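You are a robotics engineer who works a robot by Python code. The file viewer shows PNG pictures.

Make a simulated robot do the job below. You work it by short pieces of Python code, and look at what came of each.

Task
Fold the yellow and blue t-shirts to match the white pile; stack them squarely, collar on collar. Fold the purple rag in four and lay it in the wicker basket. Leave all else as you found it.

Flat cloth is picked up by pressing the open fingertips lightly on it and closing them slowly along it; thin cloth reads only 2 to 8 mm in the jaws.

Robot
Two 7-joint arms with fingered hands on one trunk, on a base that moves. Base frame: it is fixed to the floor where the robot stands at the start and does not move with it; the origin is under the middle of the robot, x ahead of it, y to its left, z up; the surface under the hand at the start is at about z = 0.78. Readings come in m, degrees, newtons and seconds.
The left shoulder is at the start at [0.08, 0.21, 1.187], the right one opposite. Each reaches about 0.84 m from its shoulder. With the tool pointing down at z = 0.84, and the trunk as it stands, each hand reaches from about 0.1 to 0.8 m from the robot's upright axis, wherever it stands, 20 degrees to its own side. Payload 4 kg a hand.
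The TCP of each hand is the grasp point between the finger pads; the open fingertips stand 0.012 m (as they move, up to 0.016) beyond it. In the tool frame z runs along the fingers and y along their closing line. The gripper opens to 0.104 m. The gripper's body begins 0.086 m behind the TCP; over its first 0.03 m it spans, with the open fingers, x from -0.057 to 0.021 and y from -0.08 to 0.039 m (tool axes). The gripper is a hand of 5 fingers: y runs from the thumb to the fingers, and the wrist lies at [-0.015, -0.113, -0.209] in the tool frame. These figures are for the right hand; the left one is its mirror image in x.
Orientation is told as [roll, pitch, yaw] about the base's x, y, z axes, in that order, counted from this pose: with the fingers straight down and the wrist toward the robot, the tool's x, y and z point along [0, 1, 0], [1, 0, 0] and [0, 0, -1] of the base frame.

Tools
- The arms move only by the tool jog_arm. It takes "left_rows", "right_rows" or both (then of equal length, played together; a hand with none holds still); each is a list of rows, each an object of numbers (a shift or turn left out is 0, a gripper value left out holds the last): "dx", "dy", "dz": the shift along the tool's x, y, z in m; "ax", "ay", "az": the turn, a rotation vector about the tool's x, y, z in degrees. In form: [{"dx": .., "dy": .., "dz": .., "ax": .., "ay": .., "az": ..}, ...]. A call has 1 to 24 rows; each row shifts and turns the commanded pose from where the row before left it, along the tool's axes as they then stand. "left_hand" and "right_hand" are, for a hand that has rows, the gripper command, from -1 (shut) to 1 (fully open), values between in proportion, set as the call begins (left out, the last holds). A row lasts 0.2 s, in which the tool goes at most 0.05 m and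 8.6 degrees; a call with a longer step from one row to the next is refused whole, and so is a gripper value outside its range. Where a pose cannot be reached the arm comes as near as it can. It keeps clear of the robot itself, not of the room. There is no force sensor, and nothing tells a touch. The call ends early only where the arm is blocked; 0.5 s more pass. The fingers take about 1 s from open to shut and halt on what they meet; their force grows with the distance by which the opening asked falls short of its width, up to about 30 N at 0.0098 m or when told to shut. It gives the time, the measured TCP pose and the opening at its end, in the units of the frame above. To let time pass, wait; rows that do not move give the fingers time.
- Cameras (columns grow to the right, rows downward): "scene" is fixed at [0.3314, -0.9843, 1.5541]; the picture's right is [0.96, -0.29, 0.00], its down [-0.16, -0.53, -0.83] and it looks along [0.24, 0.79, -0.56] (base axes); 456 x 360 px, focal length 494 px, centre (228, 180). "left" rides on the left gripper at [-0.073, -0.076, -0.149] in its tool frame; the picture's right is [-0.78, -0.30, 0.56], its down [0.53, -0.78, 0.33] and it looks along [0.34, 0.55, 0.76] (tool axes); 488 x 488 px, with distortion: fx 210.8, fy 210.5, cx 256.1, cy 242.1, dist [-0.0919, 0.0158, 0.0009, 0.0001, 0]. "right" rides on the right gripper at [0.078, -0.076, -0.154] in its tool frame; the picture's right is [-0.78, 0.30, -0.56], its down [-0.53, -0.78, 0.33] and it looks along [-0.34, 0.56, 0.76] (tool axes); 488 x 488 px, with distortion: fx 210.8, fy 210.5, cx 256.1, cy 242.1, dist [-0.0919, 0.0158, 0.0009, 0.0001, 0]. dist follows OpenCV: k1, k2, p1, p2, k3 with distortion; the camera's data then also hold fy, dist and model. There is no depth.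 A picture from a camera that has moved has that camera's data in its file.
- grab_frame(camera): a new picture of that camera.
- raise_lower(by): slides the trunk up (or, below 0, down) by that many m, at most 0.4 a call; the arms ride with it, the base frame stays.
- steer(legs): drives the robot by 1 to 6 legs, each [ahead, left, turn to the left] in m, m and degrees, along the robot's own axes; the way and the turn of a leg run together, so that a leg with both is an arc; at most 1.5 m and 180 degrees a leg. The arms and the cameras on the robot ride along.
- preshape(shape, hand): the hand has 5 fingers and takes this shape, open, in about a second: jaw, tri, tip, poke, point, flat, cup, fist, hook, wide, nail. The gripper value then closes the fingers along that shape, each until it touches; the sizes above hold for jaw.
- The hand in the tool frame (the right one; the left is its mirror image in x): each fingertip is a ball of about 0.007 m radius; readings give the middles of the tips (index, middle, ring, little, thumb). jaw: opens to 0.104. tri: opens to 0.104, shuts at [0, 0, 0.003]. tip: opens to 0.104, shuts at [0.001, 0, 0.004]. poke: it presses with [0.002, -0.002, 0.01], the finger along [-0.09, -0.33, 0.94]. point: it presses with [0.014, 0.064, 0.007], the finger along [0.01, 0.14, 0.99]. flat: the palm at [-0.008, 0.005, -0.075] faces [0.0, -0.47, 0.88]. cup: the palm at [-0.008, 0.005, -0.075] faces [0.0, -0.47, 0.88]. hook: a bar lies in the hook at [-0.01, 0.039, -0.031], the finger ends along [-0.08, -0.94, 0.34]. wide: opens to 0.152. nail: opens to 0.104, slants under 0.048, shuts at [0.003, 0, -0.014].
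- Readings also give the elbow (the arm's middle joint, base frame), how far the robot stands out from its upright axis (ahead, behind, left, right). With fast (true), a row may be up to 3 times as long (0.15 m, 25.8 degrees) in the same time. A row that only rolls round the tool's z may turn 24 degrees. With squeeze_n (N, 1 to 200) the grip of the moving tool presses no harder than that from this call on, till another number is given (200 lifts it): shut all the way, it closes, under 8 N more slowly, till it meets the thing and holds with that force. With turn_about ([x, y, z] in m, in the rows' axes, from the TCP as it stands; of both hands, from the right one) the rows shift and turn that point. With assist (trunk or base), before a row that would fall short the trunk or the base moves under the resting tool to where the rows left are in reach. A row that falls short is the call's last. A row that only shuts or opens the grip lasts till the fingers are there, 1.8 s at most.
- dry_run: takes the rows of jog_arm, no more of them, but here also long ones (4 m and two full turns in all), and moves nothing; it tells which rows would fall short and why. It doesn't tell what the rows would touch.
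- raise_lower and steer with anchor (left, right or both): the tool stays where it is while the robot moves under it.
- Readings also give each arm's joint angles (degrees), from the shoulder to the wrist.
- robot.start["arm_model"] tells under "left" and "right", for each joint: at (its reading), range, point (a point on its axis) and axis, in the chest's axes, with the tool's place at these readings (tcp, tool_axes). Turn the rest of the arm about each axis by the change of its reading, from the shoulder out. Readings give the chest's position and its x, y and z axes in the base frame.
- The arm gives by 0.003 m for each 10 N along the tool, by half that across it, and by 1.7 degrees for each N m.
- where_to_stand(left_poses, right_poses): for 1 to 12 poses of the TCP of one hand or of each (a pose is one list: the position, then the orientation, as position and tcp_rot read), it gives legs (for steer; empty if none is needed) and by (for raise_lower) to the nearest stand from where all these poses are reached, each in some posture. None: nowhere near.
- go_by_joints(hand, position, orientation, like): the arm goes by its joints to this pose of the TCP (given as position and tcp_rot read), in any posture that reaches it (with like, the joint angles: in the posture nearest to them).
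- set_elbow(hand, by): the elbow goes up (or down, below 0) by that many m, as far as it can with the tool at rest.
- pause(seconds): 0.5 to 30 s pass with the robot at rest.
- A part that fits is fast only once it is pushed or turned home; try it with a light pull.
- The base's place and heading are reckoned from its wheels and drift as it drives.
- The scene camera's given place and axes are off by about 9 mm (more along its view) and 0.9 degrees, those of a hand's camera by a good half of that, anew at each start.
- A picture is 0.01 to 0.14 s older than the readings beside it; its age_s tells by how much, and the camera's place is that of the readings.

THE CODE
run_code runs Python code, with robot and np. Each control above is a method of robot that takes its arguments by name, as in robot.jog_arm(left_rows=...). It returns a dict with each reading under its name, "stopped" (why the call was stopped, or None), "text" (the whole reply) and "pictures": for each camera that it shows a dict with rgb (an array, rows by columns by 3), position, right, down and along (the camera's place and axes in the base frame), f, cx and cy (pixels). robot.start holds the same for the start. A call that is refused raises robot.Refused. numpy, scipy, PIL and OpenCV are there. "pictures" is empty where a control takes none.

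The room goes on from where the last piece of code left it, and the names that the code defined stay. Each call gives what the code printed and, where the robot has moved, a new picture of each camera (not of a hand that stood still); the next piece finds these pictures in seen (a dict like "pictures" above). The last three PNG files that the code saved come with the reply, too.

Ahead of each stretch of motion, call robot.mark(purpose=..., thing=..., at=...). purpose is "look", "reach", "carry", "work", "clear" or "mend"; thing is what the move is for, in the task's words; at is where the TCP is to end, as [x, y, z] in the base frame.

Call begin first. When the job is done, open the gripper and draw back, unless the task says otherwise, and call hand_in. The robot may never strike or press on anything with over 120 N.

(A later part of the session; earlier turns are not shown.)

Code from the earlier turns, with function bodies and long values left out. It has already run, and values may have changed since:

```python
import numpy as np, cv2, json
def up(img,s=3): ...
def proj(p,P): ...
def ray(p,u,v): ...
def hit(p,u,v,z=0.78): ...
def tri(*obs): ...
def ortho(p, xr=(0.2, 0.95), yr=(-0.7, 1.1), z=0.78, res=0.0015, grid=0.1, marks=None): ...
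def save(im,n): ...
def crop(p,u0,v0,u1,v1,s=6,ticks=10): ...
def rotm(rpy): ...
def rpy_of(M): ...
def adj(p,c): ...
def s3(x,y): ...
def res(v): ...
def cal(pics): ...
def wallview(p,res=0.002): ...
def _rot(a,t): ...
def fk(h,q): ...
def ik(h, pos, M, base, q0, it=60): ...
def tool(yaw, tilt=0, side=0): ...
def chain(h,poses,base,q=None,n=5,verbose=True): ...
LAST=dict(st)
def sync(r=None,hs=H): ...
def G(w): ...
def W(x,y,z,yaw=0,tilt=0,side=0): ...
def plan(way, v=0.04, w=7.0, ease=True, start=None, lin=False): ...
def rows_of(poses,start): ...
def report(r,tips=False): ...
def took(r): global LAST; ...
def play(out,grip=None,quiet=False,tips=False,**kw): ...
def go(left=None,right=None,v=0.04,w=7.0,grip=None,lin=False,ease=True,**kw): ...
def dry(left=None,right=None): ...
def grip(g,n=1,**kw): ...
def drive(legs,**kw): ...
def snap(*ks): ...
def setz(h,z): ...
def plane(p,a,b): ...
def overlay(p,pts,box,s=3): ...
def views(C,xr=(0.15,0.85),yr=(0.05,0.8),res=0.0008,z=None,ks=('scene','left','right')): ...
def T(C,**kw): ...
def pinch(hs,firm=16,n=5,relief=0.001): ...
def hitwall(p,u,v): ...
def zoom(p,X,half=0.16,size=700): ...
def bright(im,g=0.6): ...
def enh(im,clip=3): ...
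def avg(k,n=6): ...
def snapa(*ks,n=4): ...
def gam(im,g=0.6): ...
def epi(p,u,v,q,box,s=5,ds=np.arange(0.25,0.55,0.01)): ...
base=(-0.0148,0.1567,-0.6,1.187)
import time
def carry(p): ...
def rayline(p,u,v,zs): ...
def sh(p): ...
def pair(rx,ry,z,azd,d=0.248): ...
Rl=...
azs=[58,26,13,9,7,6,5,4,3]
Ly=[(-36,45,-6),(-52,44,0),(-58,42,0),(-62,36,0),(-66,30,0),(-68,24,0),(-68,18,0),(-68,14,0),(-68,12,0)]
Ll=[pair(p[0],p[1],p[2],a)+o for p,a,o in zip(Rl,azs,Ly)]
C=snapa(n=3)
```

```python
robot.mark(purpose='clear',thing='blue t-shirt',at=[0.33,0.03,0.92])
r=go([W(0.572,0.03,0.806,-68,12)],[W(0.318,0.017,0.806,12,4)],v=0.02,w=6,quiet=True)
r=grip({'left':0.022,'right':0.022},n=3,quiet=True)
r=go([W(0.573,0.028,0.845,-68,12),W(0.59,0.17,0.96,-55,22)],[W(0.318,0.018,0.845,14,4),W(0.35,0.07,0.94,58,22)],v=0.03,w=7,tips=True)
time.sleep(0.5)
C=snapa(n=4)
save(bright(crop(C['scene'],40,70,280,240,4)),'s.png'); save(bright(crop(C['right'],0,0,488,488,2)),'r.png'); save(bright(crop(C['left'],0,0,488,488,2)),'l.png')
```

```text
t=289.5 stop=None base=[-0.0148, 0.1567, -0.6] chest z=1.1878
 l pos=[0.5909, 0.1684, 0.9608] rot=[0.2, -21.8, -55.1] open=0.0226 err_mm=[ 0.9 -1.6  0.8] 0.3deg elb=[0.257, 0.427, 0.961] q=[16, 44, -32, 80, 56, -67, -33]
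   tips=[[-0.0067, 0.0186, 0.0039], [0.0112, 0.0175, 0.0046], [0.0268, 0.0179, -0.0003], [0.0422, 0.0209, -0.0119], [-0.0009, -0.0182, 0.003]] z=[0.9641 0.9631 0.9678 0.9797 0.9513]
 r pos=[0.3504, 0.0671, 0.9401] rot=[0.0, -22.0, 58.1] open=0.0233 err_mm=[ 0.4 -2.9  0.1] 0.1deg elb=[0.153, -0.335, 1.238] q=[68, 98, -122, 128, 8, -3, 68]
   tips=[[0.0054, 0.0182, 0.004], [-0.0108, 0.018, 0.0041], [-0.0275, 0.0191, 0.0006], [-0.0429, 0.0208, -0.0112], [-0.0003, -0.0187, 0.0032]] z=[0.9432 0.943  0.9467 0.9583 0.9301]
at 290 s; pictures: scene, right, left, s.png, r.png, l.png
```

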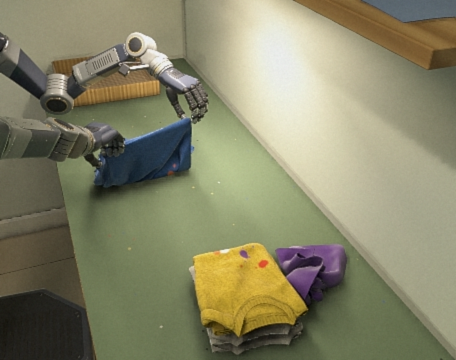

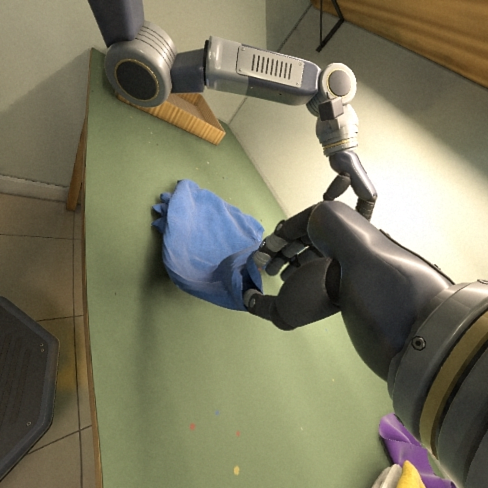

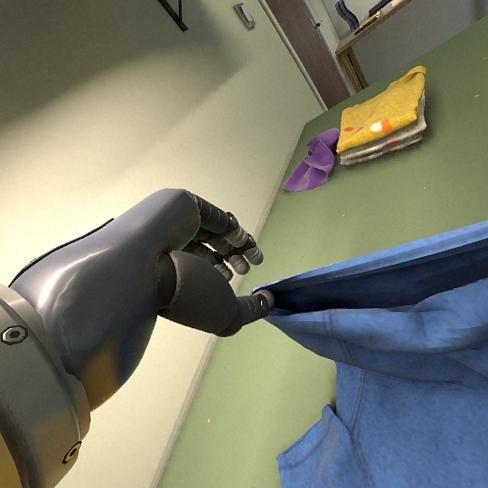

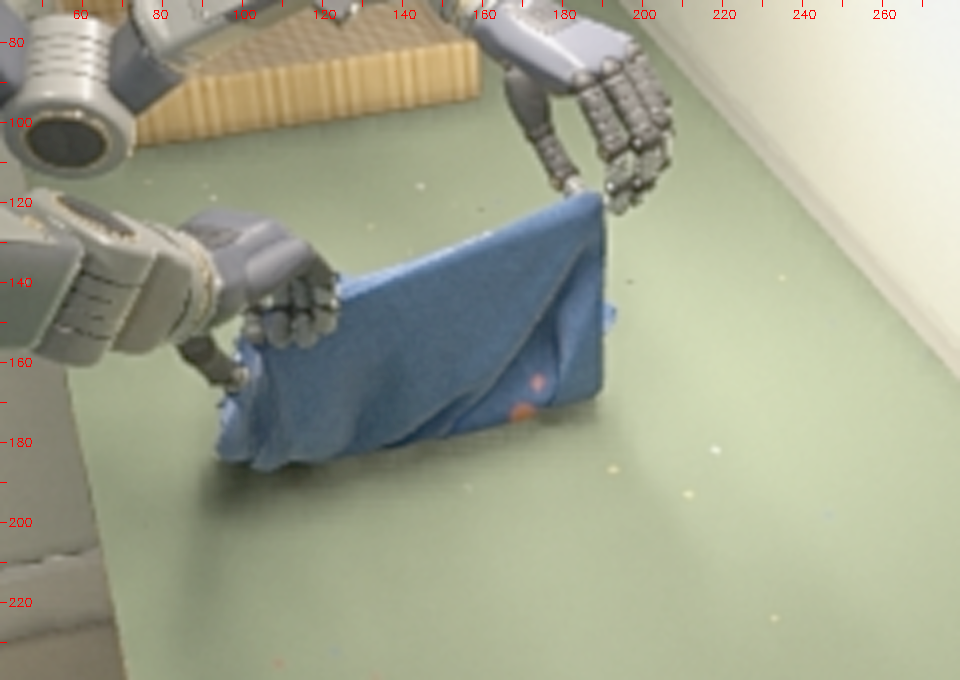

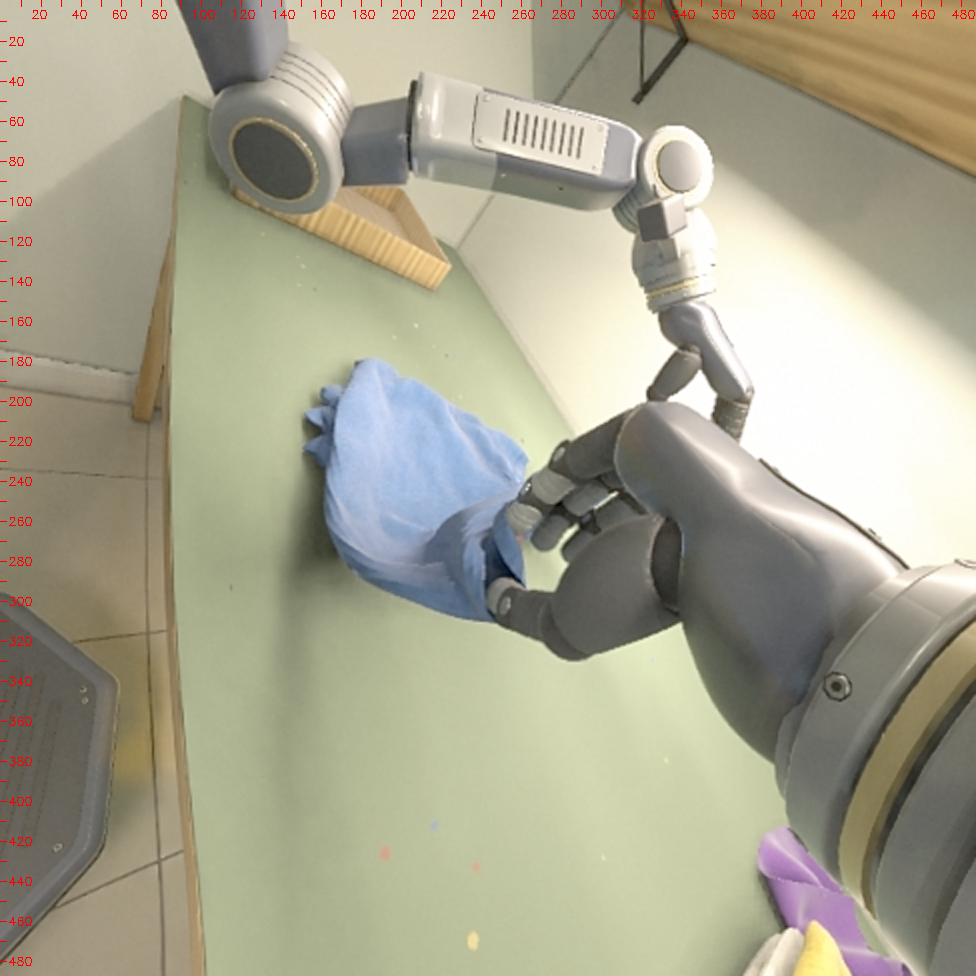

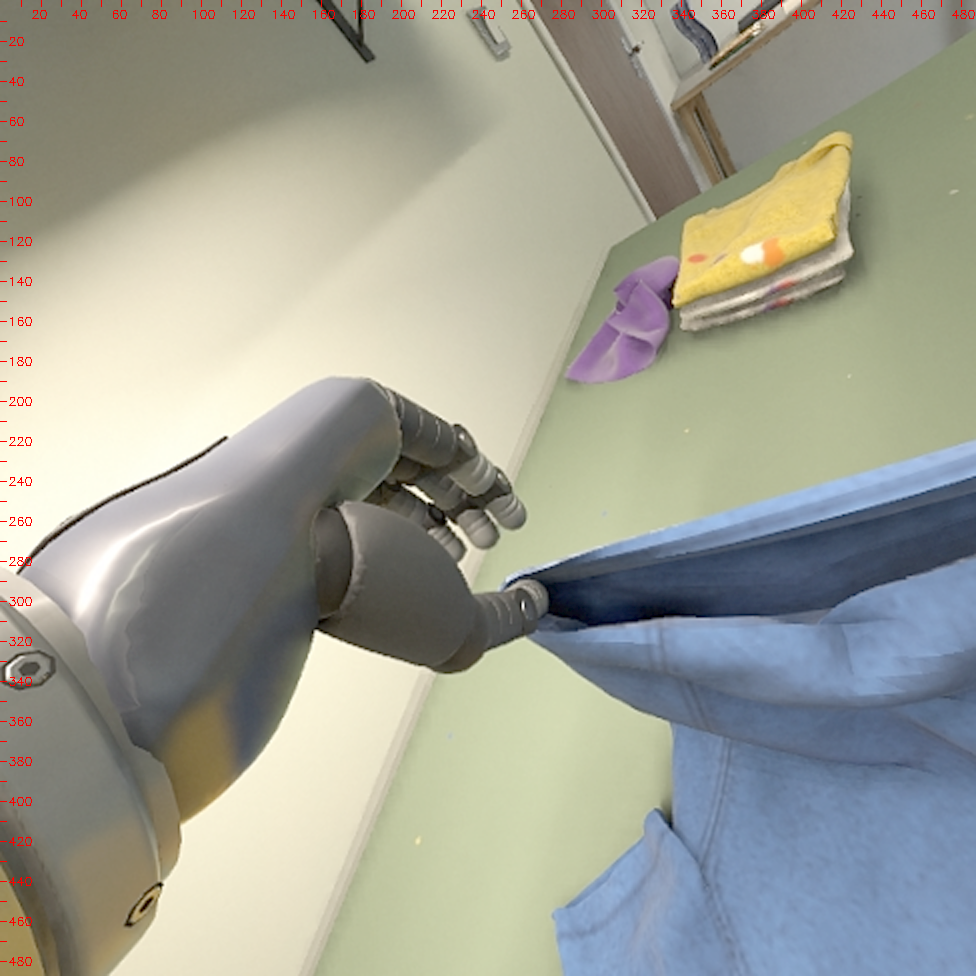

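```python
C=snapa(n=10)
save(enh(bright(crop(C['right'],190,220,300,330,9)),2),'r.png'); save(enh(bright(crop(C['left'],230,250,400,380,6)),2),'l.png'); save(enh(bright(crop(C['scene'],80,125,140,195,12)),2),'s.png')
r=LAST
for h in ('left','right'):
    M=rotm(r[h+'_tcp_rot']); print(h,(np.array(r[h+'_position'])+np.array(r[h+'_fingertips'])@M.T).round(3), C[h]['position'])
```

```text
left [[0.596 0.149 0.964]
 [0.61  0.16  0.963]
 [0.622 0.17  0.968]
 [0.634 0.18  0.98 ]
 [0.581 0.181 0.951]] [0.45660714 0.22395077 1.06686137]
right [[0.356 0.086 0.943]
 [0.369 0.077 0.943]
 [0.383 0.068 0.947]
 [0.395 0.057 0.958]
 [0.342 0.053 0.93 ]] [ 0.21072103 -0.00345864  1.05611862]
at 290 s; pictures: r.png, l.png, s.png
```

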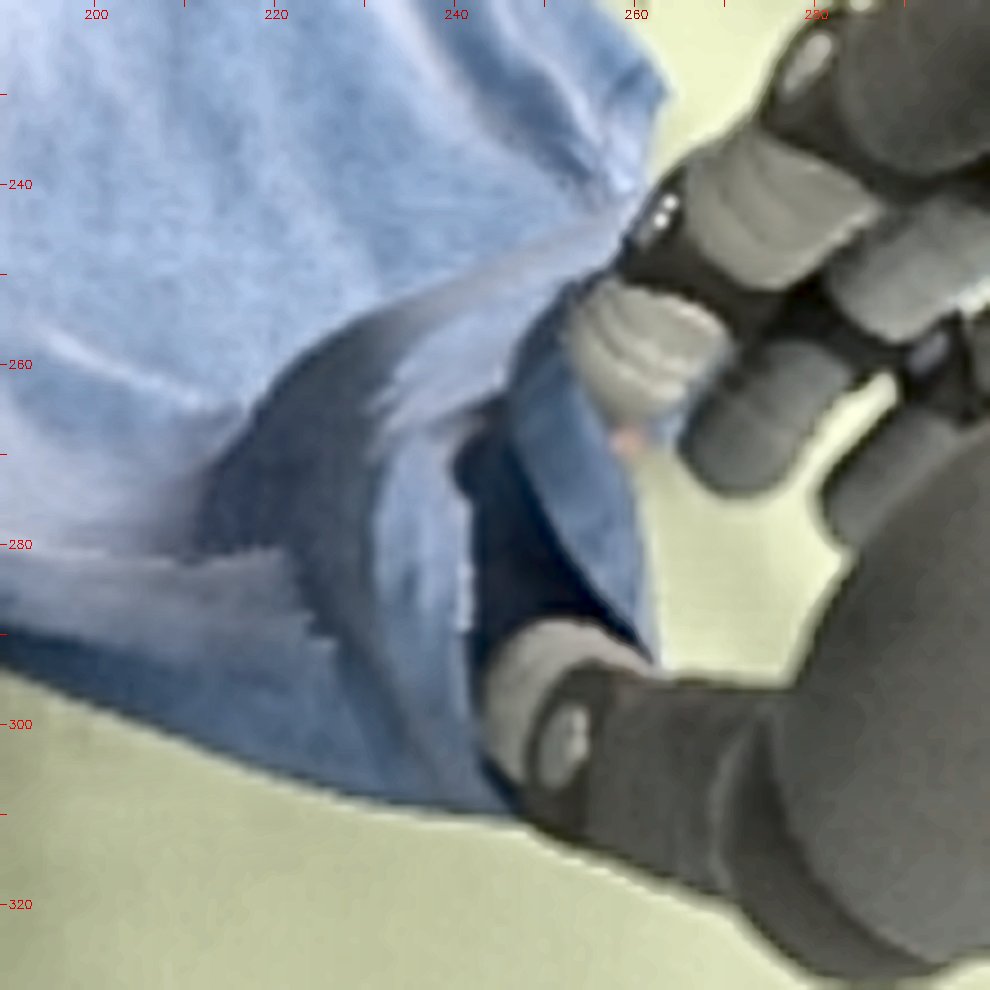

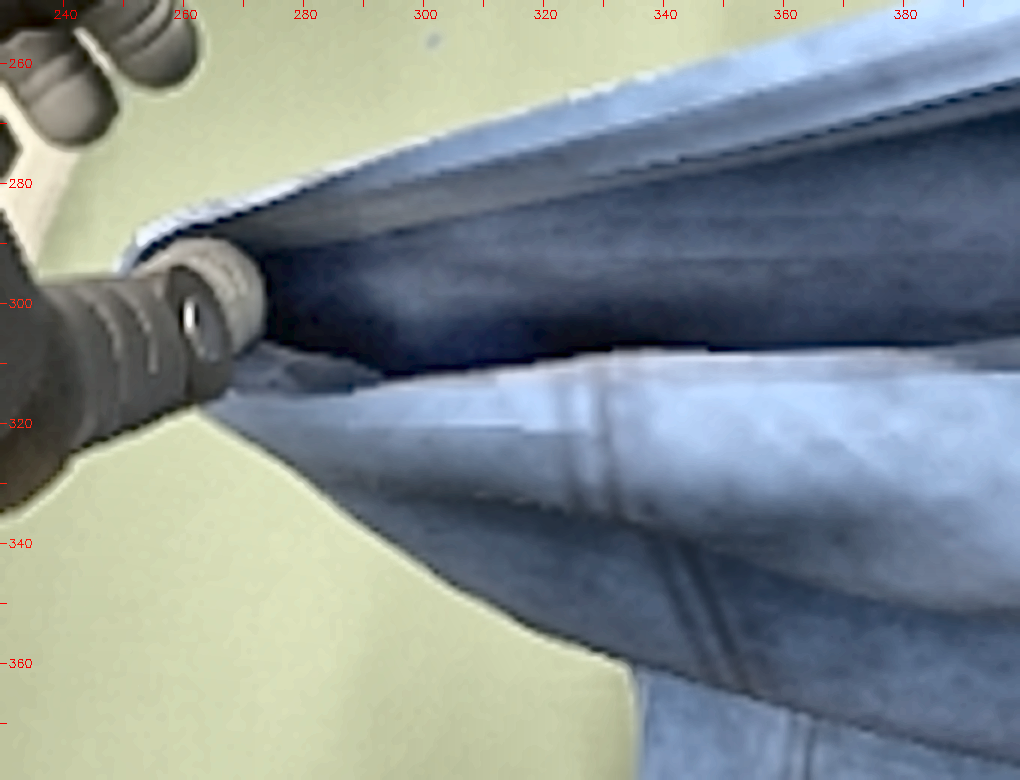

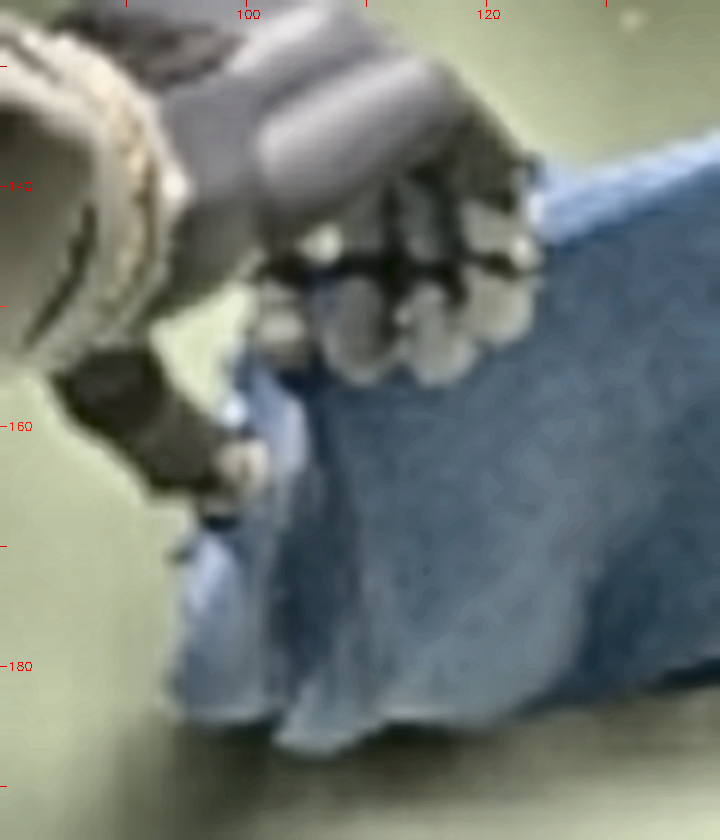

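```python
def at_thumb(p,yaw,tilt,side,ty=-0.0182):
    M=tool(yaw,tilt,side); return (np.array(p,float)-M@np.array([0,ty,0.003]),M)
robot.mark(purpose='mend',thing='blue t-shirt, hem caught on the thumbs: lay it down stretched',at=[0.64,0.03,0.82])
Lt=[at_thumb((0.598,0.11,0.875),-58,24,8),at_thumb((0.606,0.045,0.825),-62,24,15),at_thumb((0.64,0.03,0.812),-62,24,18)]
Rt=[at_thumb((0.331,0.04,0.872),58,24,6),at_thumb((0.328,0.02,0.825),58,24,12),at_thumb((0.325,0.018,0.812),58,24,14)]
print([round(float(np.linalg.norm(a[0]-b[0])),3) for a,b in zip(Lt,Rt)])
r=go(Lt,Rt,v=[0.025,0.022,0.008],w=6,tips=True)
time.sleep(0.5)
C=snapa(n=4)
save(bright(crop(C['scene'],40,90,280,250,4)),'s.png'); save(bright(crop(C['right'],0,0,488,488,2)),'r.png'); save(bright(crop(C['left'],150,150,488,488,3)),'l.png')
```

```text
[0.27, 0.276, 0.313]
t=293.0 stop=None base=[-0.0148, 0.1567, -0.6] chest z=1.1887
 l pos=[0.6472, 0.0137, 0.8225] rot=[17.9, -23.9, -62.2] open=0.0222 err_mm=[ 0.8 -2.2  0.5] 0.3deg elb=[0.277, 0.342, 0.973] q=[-10, 47, -39, 44, 50, -24, -44]
   tips=[[-0.0067, 0.0186, 0.0039], [0.0112, 0.0175, 0.0046], [0.0268, 0.0179, -0.0003], [0.0422, 0.0209, -0.0119], [-0.0009, -0.0182, 0.003]] z=[0.8248 0.8287 0.8375 0.8532 0.8123]
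 r pos=[0.3335, 0.0285, 0.8221] rot=[14.0, -24.1, 58.0] open=0.0233 err_mm=[-0.3 -2.2  0. ] 0.1deg elb=[0.141, -0.341, 1.151] q=[71, 80, -137, 104, 0, 24, 63]
   tips=[[0.0054, 0.0182, 0.004], [-0.0108, 0.018, 0.0041], [-0.0275, 0.0191, 0.0006], [-0.0429, 0.0208, -0.0112], [-0.0003, -0.0187, 0.0032]] z=[0.8272 0.8234 0.8233 0.831  0.8116]
at 293 s; pictures: scene, right, left, s.png, r.png, l.png
```

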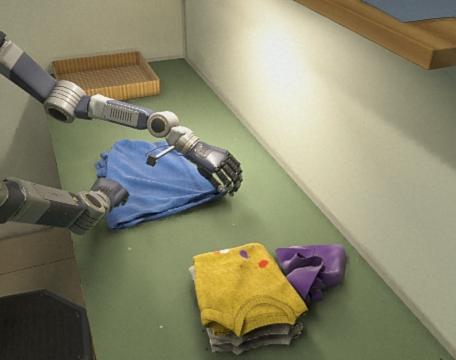

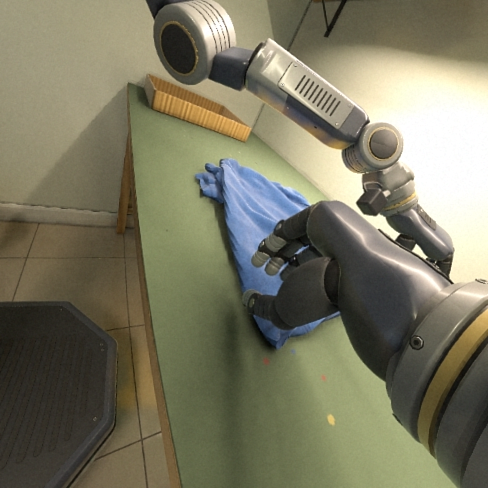

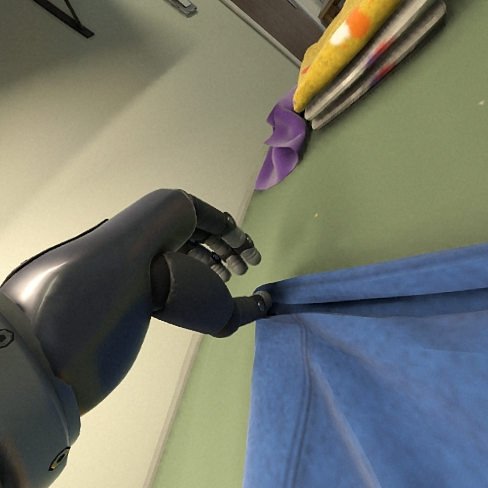

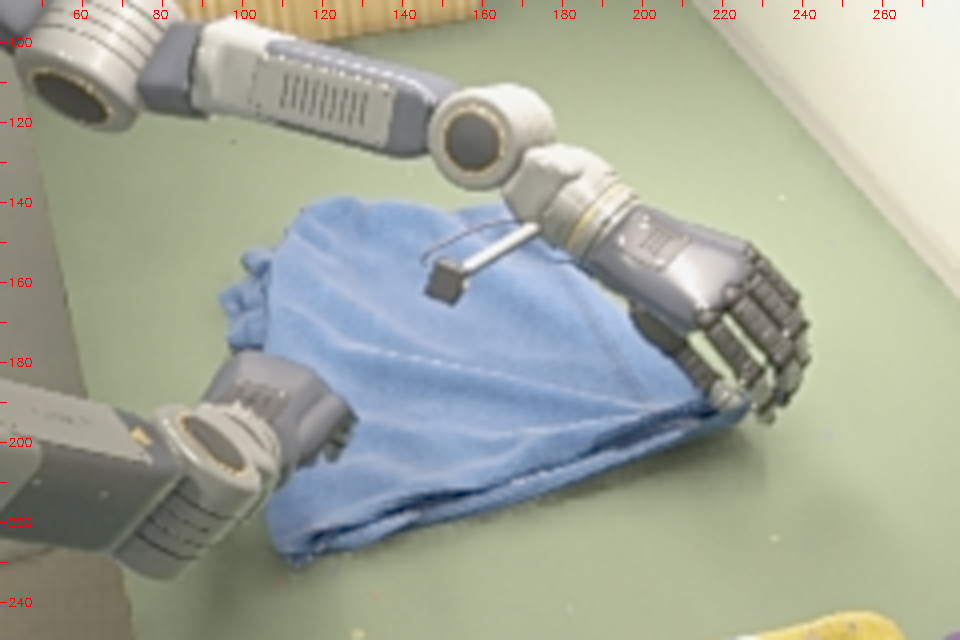

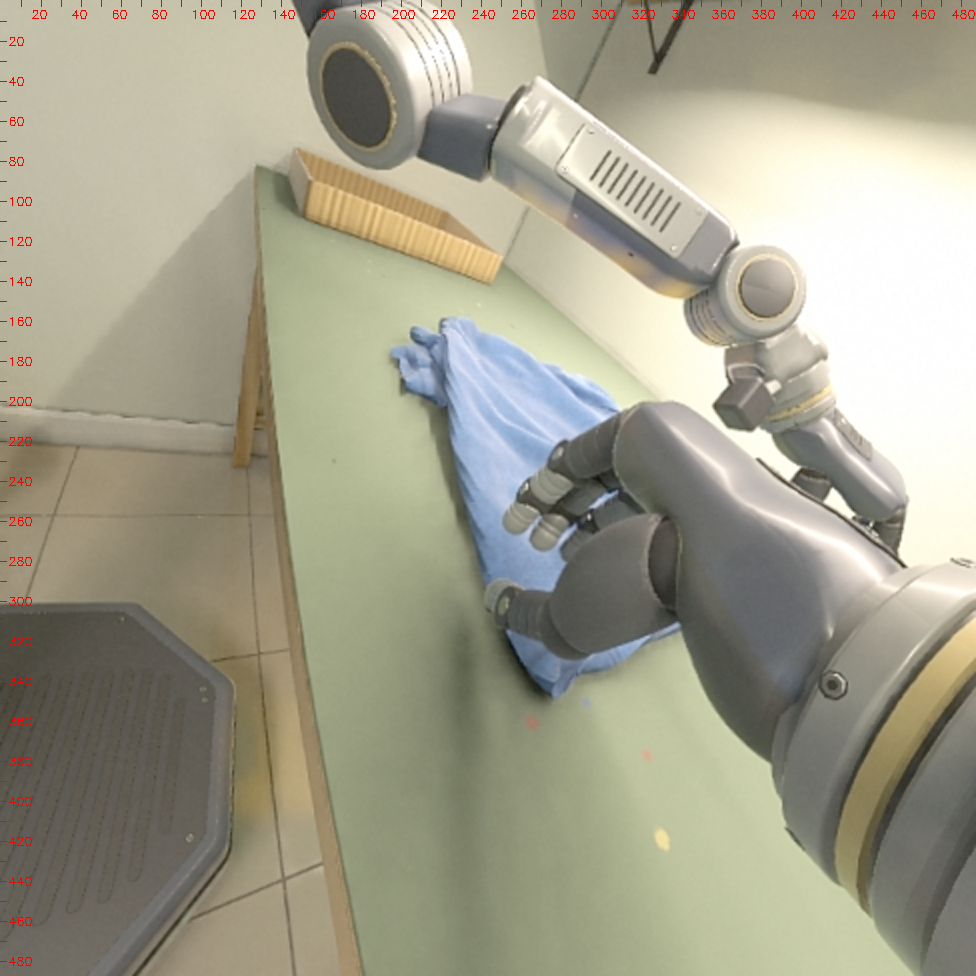

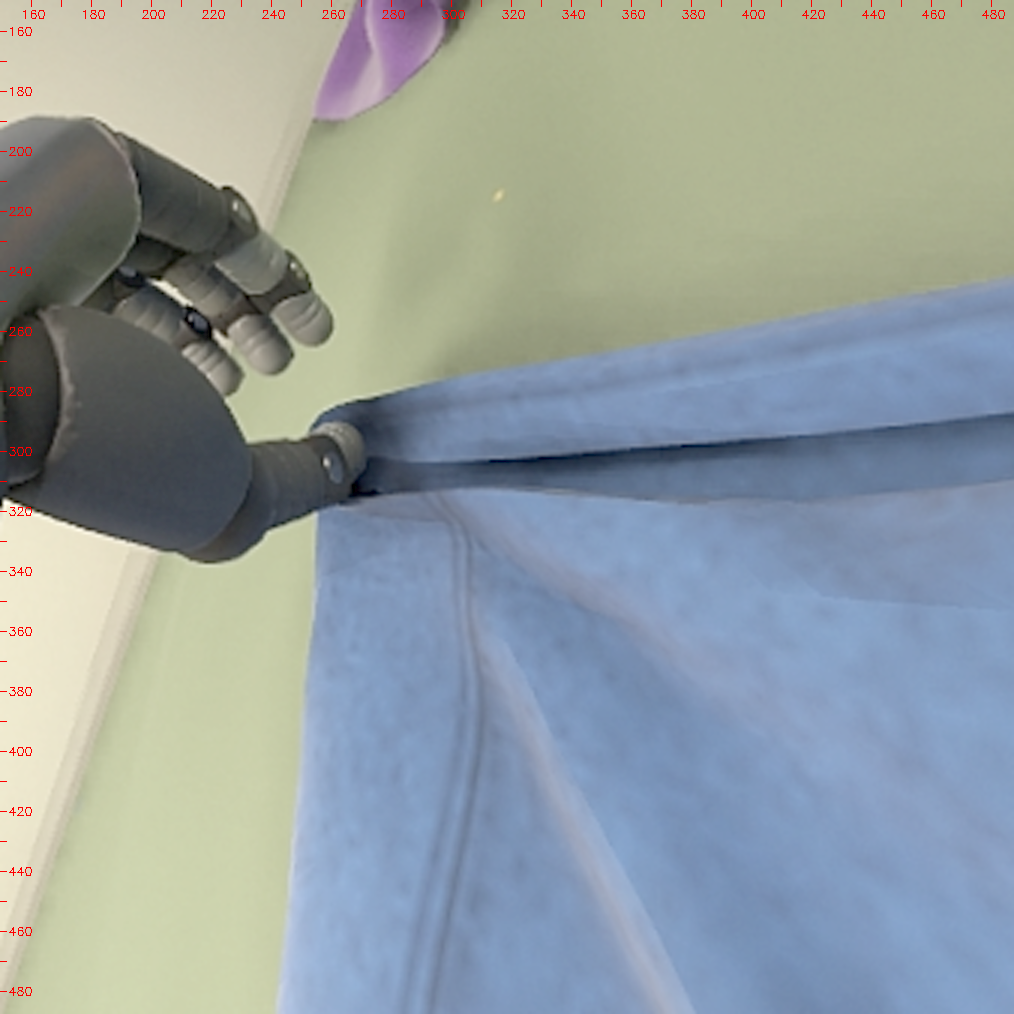

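```python
robot.mark(purpose='reach',thing='blue t-shirt, sleeves',at=[0.33,0.2,0.95])
r=go([W(0.636,0.022,0.845,-62,22,12),W(0.60,0.12,0.93,-45,15,4),W(0.55,0.24,0.99,-25,8,0)],[W(0.325,0.03,0.85,55,20,10),W(0.33,0.08,0.92,40,14,4),W(0.36,0.12,0.98,30,12,0)],v=0.03,w=7,tips=True,grip={'left':0.035,'right':0.035})
time.sleep(0.5)
C=snapa(n=6)
views(C,xr=(0.2,0.8),yr=(-0.12,0.52),res=0.0007)
```

```text
t=296.0 stop=None base=[-0.0148, 0.1567, -0.6] chest z=1.1875
 l pos=[0.55, 0.2384, 0.9916] rot=[-0.2, -8.3, -25.1] open=0.0355 err_mm=[ 0.  -1.6  1.6] 0.4deg elb=[0.257, 0.425, 0.96] q=[15, 44, -31, 99, 26, -89, 4]
   tips=[[-0.0055, 0.0236, 0.0047], [0.011, 0.024, 0.0036], [0.0275, 0.0247, 0.0004], [0.042, 0.0252, -0.0123], [0.0007, -0.025, 0.0039]] z=[0.9904 0.9915 0.9947 1.0073 0.9841]
 r pos=[0.3598, 0.1175, 0.9806] rot=[0.1, -12.0, 29.9] open=0.0355 err_mm=[-0.2 -2.5  0.6] 0.1deg elb=[0.275, -0.259, 1.241] q=[40, 99, -102, 136, 36, -61, 86]
   tips=[[0.0062, 0.0254, 0.0041], [-0.0106, 0.0251, 0.0051], [-0.0285, 0.0249, 0.001], [-0.0431, 0.0261, -0.0118], [0.0009, -0.0248, 0.0032]] z=[0.9819 0.9808 0.9848 0.9975 0.9723]
at 296 s; pictures: scene, right, left, v_scene.png, v_left.png, v_right.png
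```

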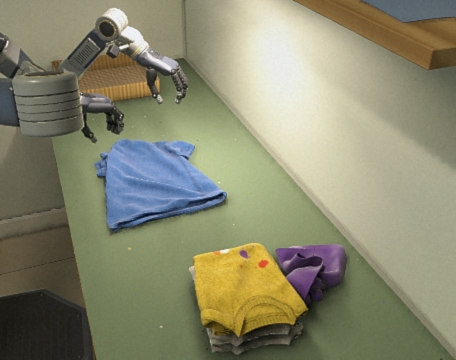

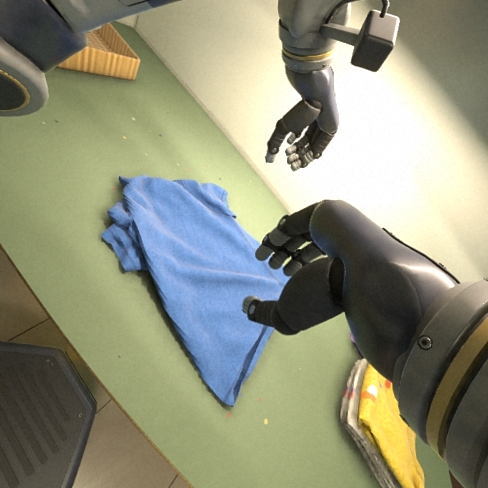

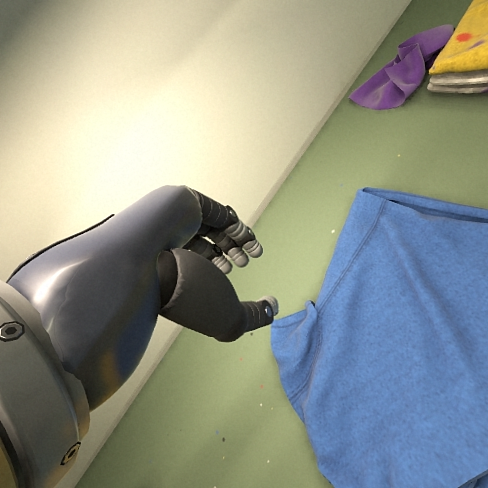

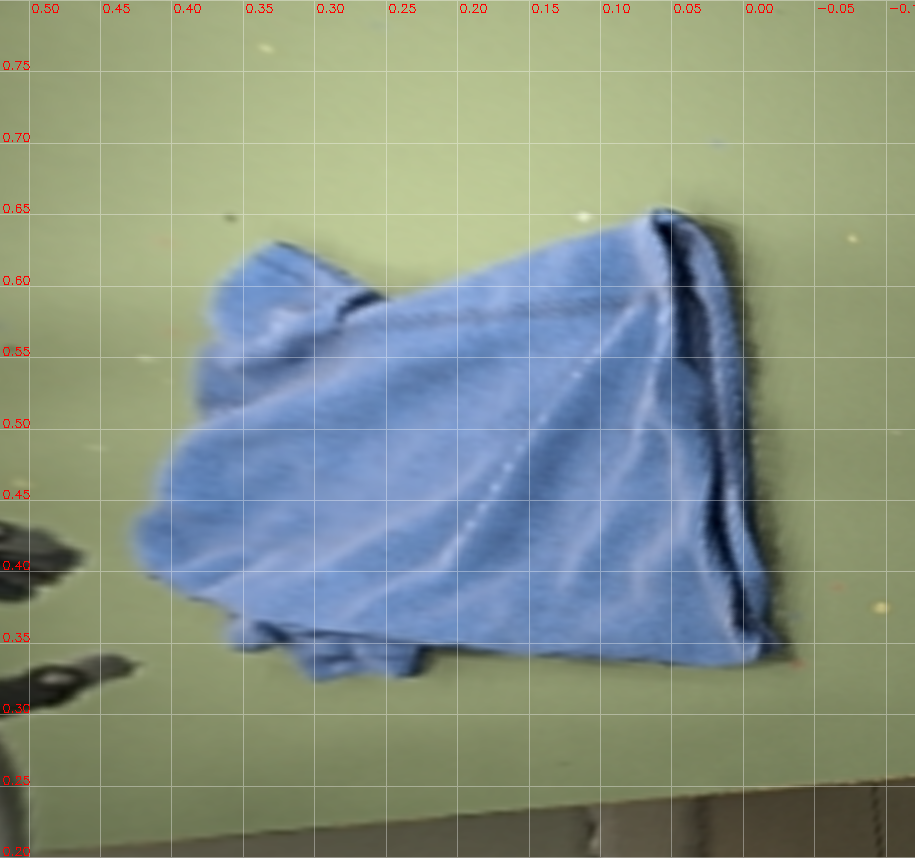

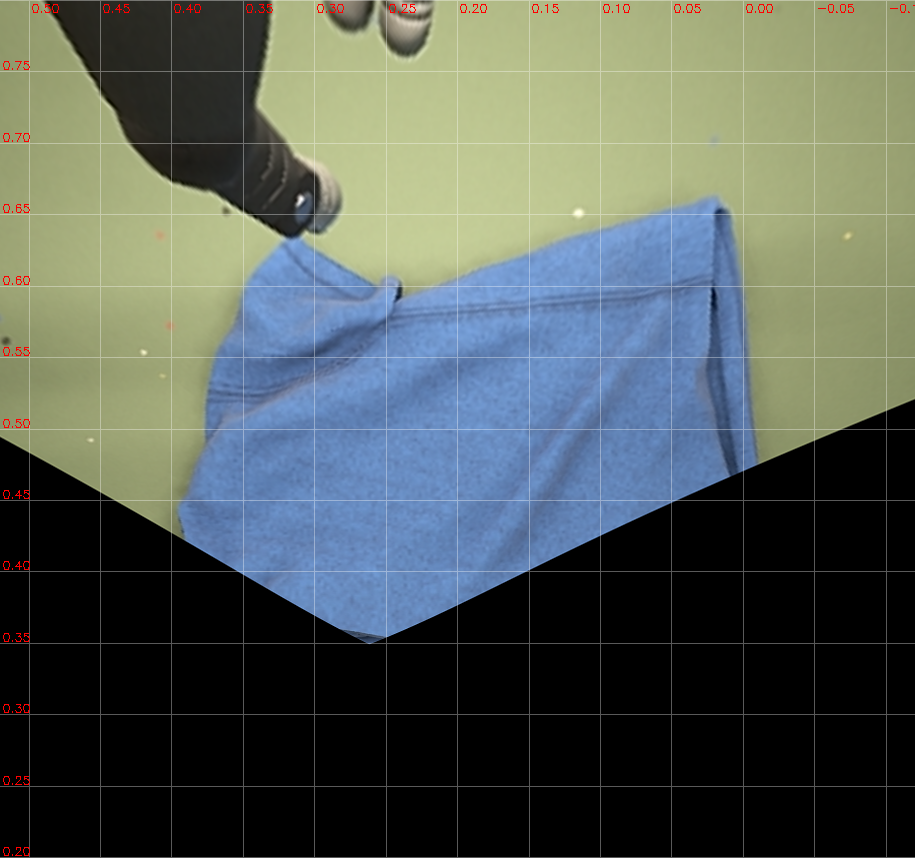

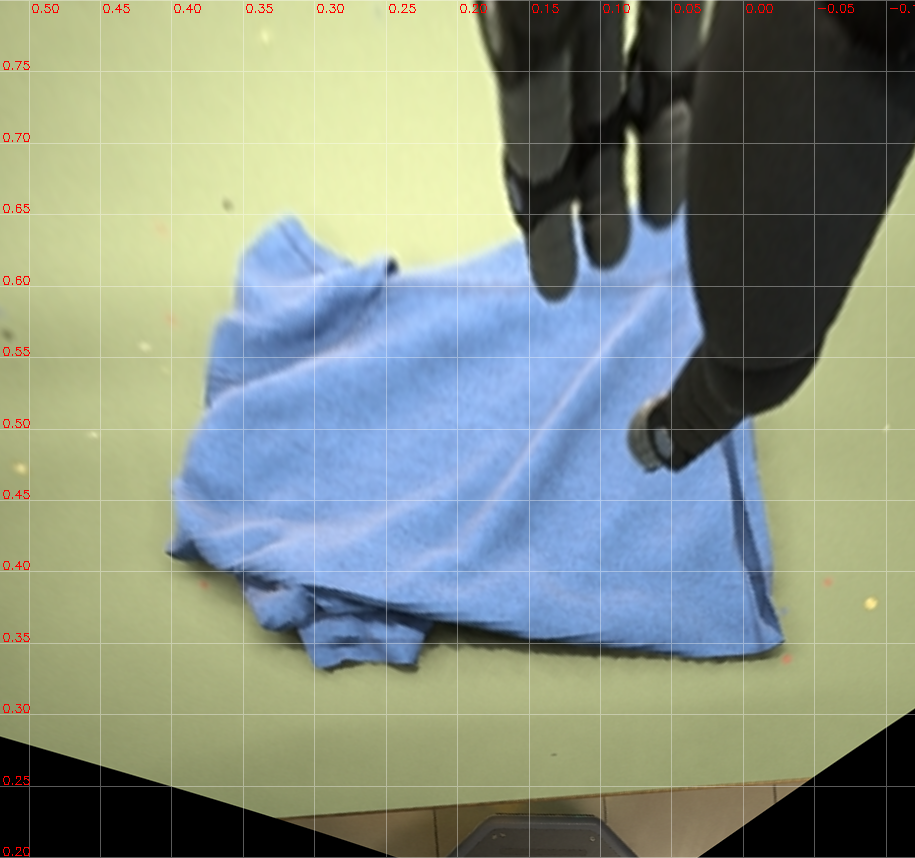

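```python
C=snapa(n=10)
save(enh(bright(crop(C['right'],90,165,190,290,8)),2),'r.png'); save(enh(bright(crop(C['scene'],85,130,205,190,8)),2),'s.png'); save(enh(bright(crop(C['left'],255,285,375,488,5)),2),'l.png')
```

```text
at 296 s; pictures: r.png, s.png, l.png
```

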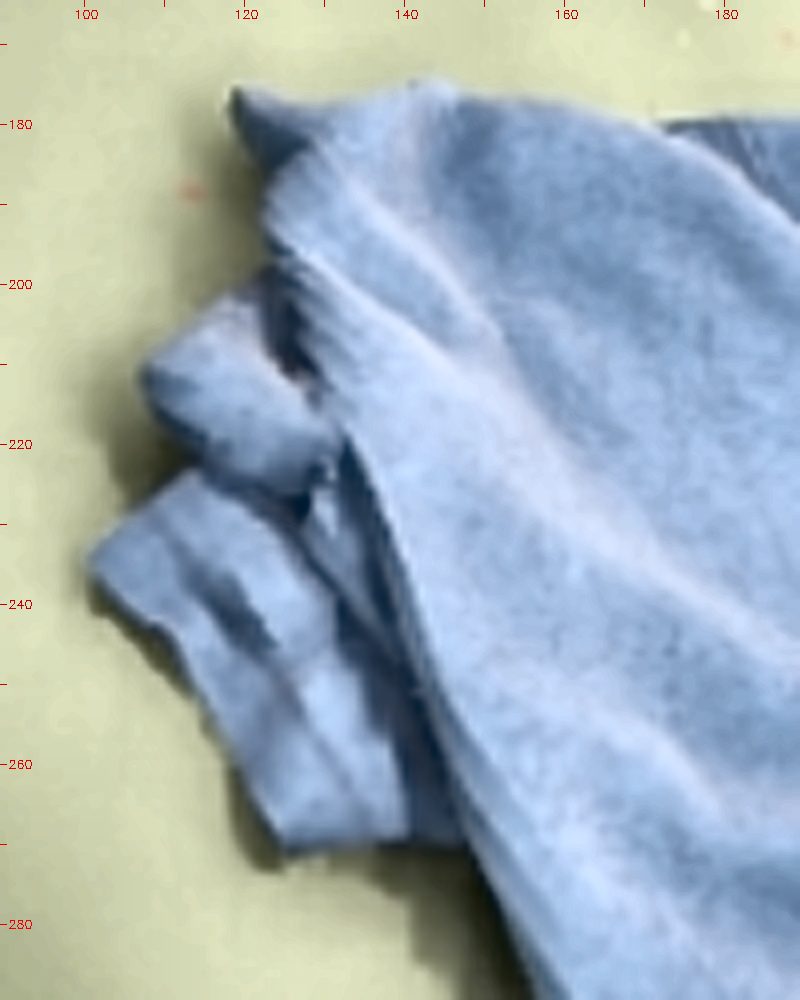

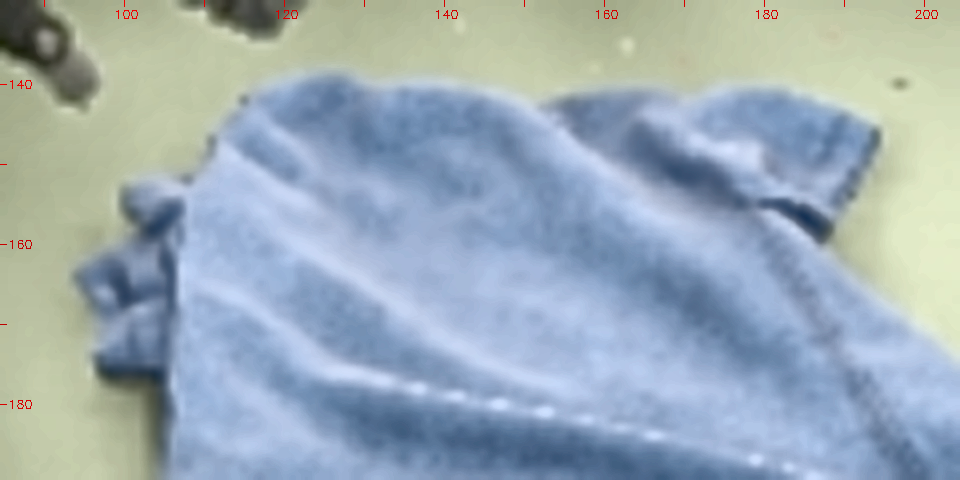

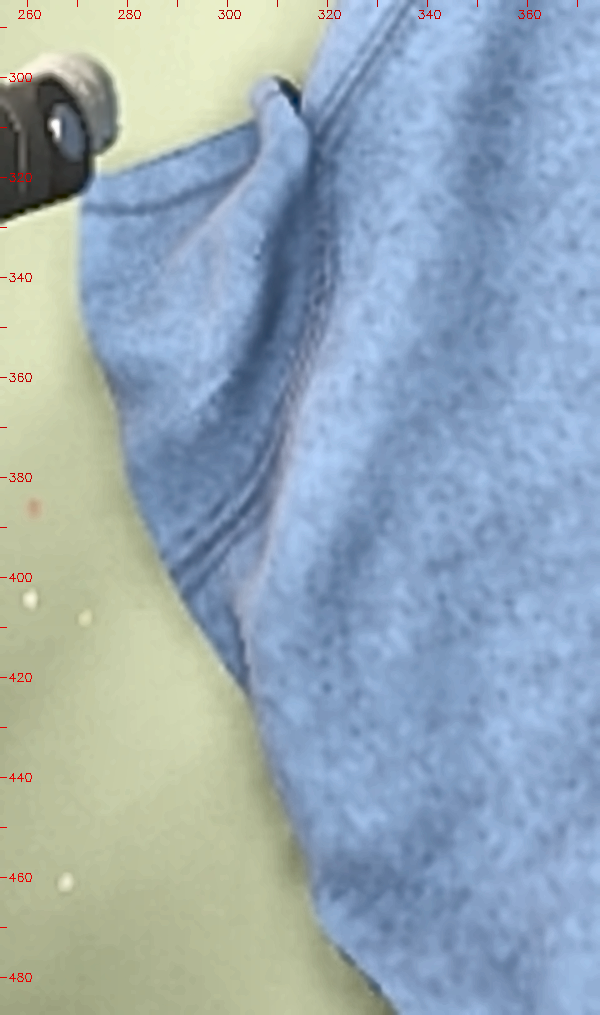

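```python
print('near top',T(C,r=(101,236),s=(94,165)),hit(C['right'],101,236,0.79).round(3))
print('near bot',T(C,r=(125,271),s=(96.5,176)),hit(C['right'],125,271,0.785).round(3))
print('lump',T(C,r=(108,211),s=(100,154)))
print('far top',T(C,l=(271,320),s=(194,146)),hit(C['left'],271,320,0.785).round(3))
print('far bot',T(C,l=(310,300),r=(236,217)))
print('tip',T(C,r=(119,176),s=(115,142)))
qr=np.array(LAST['right_joint angles']); ql=np.array(LAST['left_joint angles'])
chain('right',[(0.36,0.12,0.98,30,12,0),(0.335,0.28,0.85,45,0,0),(0.335,0.28,0.792,45,0,0),(0.25,0.32,0.88,60,0,0),(0.245,0.28,0.80,60,0,0)],base,qr)
chain('left',[(0.55,0.24,0.99,-25,8,0),(0.624,0.30,0.792,-30,5,0),(0.74,0.32,0.88,-15,25,0),(0.745,0.28,0.80,-15,28,0)],base,ql)
```

```text
near top (array([0.3273, 0.293 , 0.788 ]), [0.0046, 0.0046]) [0.331 0.294 0.79 ]
near bot (array([0.3296, 0.2272, 0.7906]), [0.0041, 0.0041]) [0.336 0.23  0.785]
lump (array([0.3485, 0.32  , 0.8068]), [0.0046, 0.0046])
far top (array([0.6287, 0.3112, 0.7954]), [0.0027, 0.0027]) [0.638 0.315 0.785]
far bot (array([0.5925, 0.237 , 0.8066]), [0.0012, 0.0012])
tip (array([0.3976, 0.3836, 0.8056]), [0.0041, 0.0041])
r [ 0.36  0.12  0.98 30.   12.    0.  ] err 0.000 [  39.   99. -103.  136.   36.  -62.   86.] elb [ 0.28 -0.26  1.24] wr [0.23 0.03 1.16]
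r [ 0.34  0.28  0.85 45.    0.    0.  ] err 0.000 [   0.   83. -113.  104.   38.  -57.   80.] elb [ 0.36 -0.08  1.16] wr [0.27 0.19 1.06]
r [ 0.34  0.28  0.79 45.    0.    0.  ] err 0.000 [  -1.   75. -118.   97.   29.  -53.   83.] elb [ 0.36 -0.07  1.12] wr [0.27 0.19 1.  ]
r [ 0.25  0.32  0.88 60.    0.    0.  ] err 0.000 [  -9.   86. -109.  108.   42.  -58.   76.] elb [ 0.36 -0.03  1.17] wr [0.21 0.21 1.09]
r [ 0.24  0.28  0.8  60.    0.    0.  ] err 0.000 [  -3.   75. -121.  108.   24.  -54.   81.] elb [ 0.36 -0.06  1.12] wr [0.2  0.17 1.01]
l [  0.55   0.24   0.99 -25.     8.     0.  ] err 0.000 [ 15.  44. -31.  98.  26. -89.   4.] elb [0.26 0.43 0.96] wr [0.43 0.31 1.18]
l [  0.62   0.3    0.79 -30.     5.     0.  ] err 0.000 [ 20.  37. -32.  64.  35. -57. -25.] elb [0.23 0.43 0.94] wr [0.52 0.38 0.99]
l [  0.74   0.32   0.88 -15.    25.     0.  ] err 0.000 [ 15.  46. -25.  54.  31. -36. -15.] elb [0.27 0.42 0.97] wr [0.56 0.38 1.02]
l [  0.74   0.28   0.8  -15.    28.     0.  ] err 0.000 [  8.  44. -27.  40.  36. -17. -19.] elb [0.26 0.4  0.96] wr [0.56 0.35 0.93]
at 296 s; pictures: none, as the robot has not moved
```

```python
Lg=W(0.619,0.300,0.7915,-32,0); Rg=W(0.3305,0.277,0.7912,14,0)
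Lw=[W(0.605,0.292,0.88,-30,3),W(0.619,0.300,0.825,-32,0)]; Rw=[W(0.335,0.25,0.89,20,3),W(0.3305,0.277,0.825,14,0)]
dry(Lw+[Lg],Rw+[Rg])
chain('right',[(0.36,0.12,0.98,30,12,0),(0.33,0.277,0.825,14,0,0)],base,qr)
```

```text
every row is in reach
left fingertips at the last pose, as now bent (base frame): [[0.637, 0.28, 0.789], [0.647, 0.294, 0.789], [0.655, 0.308, 0.793], [0.664, 0.32, 0.805], [0.598, 0.311, 0.79]]
right fingertips at the last pose, as now bent (base frame): [[0.353, 0.287, 0.788], [0.357, 0.27, 0.788], [0.361, 0.254, 0.791], [0.367, 0.24, 0.804], [0.306, 0.269, 0.789]]
r [ 0.36  0.12  0.98 30.   12.    0.  ] err 0.000 [  39.   99. -103.  136.   36.  -62.   86.] elb [ 0.28 -0.26  1.24] wr [0.23 0.03 1.16]
r [ 0.33  0.28  0.82 14.    0.    0.  ] err 0.000 [ -10.   73. -109.   98.   33.  -83.  106.] elb [ 0.35 -0.03  1.11] wr [0.22 0.23 1.03]
at 296 s; pictures: scene
```

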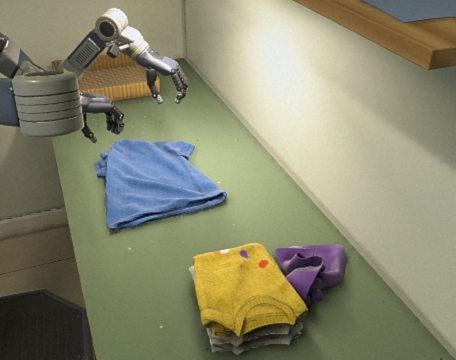

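```python
robot.mark(purpose='reach',thing='blue t-shirt, cuffs',at=[0.33,0.277,0.825])
r=drive([[-0.012,0.085,0]])
Rw=[W(0.338,0.26,0.89,24,3),W(0.3305,0.277,0.825,18,0)]; Lw=[W(0.605,0.305,0.88,-30,3),W(0.619,0.300,0.825,-32,0)]
r=go(Lw,Rw,v=0.03,w=7,tips=True,grip={'left':0.034,'right':0.028})
C=snapa(n=4)
def tipsW(h):
    r=LAST; M=rotm(r[h+'_tcp_rot']); return np.array(r[h+'_position'])+np.array(r[h+'_fingertips'])@M.T
def foot(h,z=0.786):
    t=tipsW(h).copy(); t[:,2]=z; return t
save(ortho(C['right'],xr=(0.26,0.46),yr=(0.17,0.40),z=0.786,res=0.0003,grid=0.02,marks=foot('right')),'r.png')
save(ortho(C['left'],xr=(0.52,0.72),yr=(0.19,0.42),z=0.786,res=0.0003,grid=0.02,marks=foot('left')),'l.png')
```

```text
t=297.6 stop=None base=[-0.0271, 0.2471, -0.6] chest z=1.1875
 l pos=[0.5393, 0.327, 0.9907] rot=[0.1, -8.0, -24.8] open=0.0355 err_mm=[0. 0. 0.] 0.0deg elb=[0.246, 0.513, 0.961] q=[15, 44, -31, 99, 26, -90, 4]
 r pos=[0.3482, 0.206, 0.9806] rot=[0.0, -12.0, 30.0] open=0.0355 err_mm=[0. 0. 0.] 0.0deg elb=[0.264, -0.171, 1.241] q=[39, 99, -102, 136, 36, -61, 86]
t=300.4 stop=None base=[-0.027, 0.2469, -0.6] chest z=1.1884
 l pos=[0.6196, 0.2987, 0.8255] rot=[0.0, -0.1, -32.2] open=0.0348 err_mm=[ 0.6 -1.3  0.5] 0.2deg elb=[0.259, 0.488, 0.968] q=[7, 46, -32, 60, 30, -63, -12]
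   tips=[[-0.0055, 0.0236, 0.0047], [0.01, 0.024, 0.0044], [0.0274, 0.0238, 0.0002], [0.042, 0.0252, -0.0123], [0.0007, -0.025, 0.0039]] z=[0.8208 0.8211 0.8253 0.8378 0.8216]
 r pos=[0.3302, 0.2768, 0.8249] rot=[-0.2, -0.1, 18.3] open=0.0285 err_mm=[-0.3 -0.2 -0.1] 0.4deg elb=[0.337, -0.036, 1.124] q=[10, 76, -118, 112, 27, -76, 102]
   tips=[[0.0069, 0.0204, 0.004], [-0.0109, 0.0207, 0.0039], [-0.0277, 0.0224, 0.0004], [-0.0421, 0.024, -0.0118], [0.0001, -0.0214, 0.0032]] z=[0.8209 0.8211 0.8246 0.8369 0.8217]
at 300 s; pictures: scene, right, left, r.png, l.png
```

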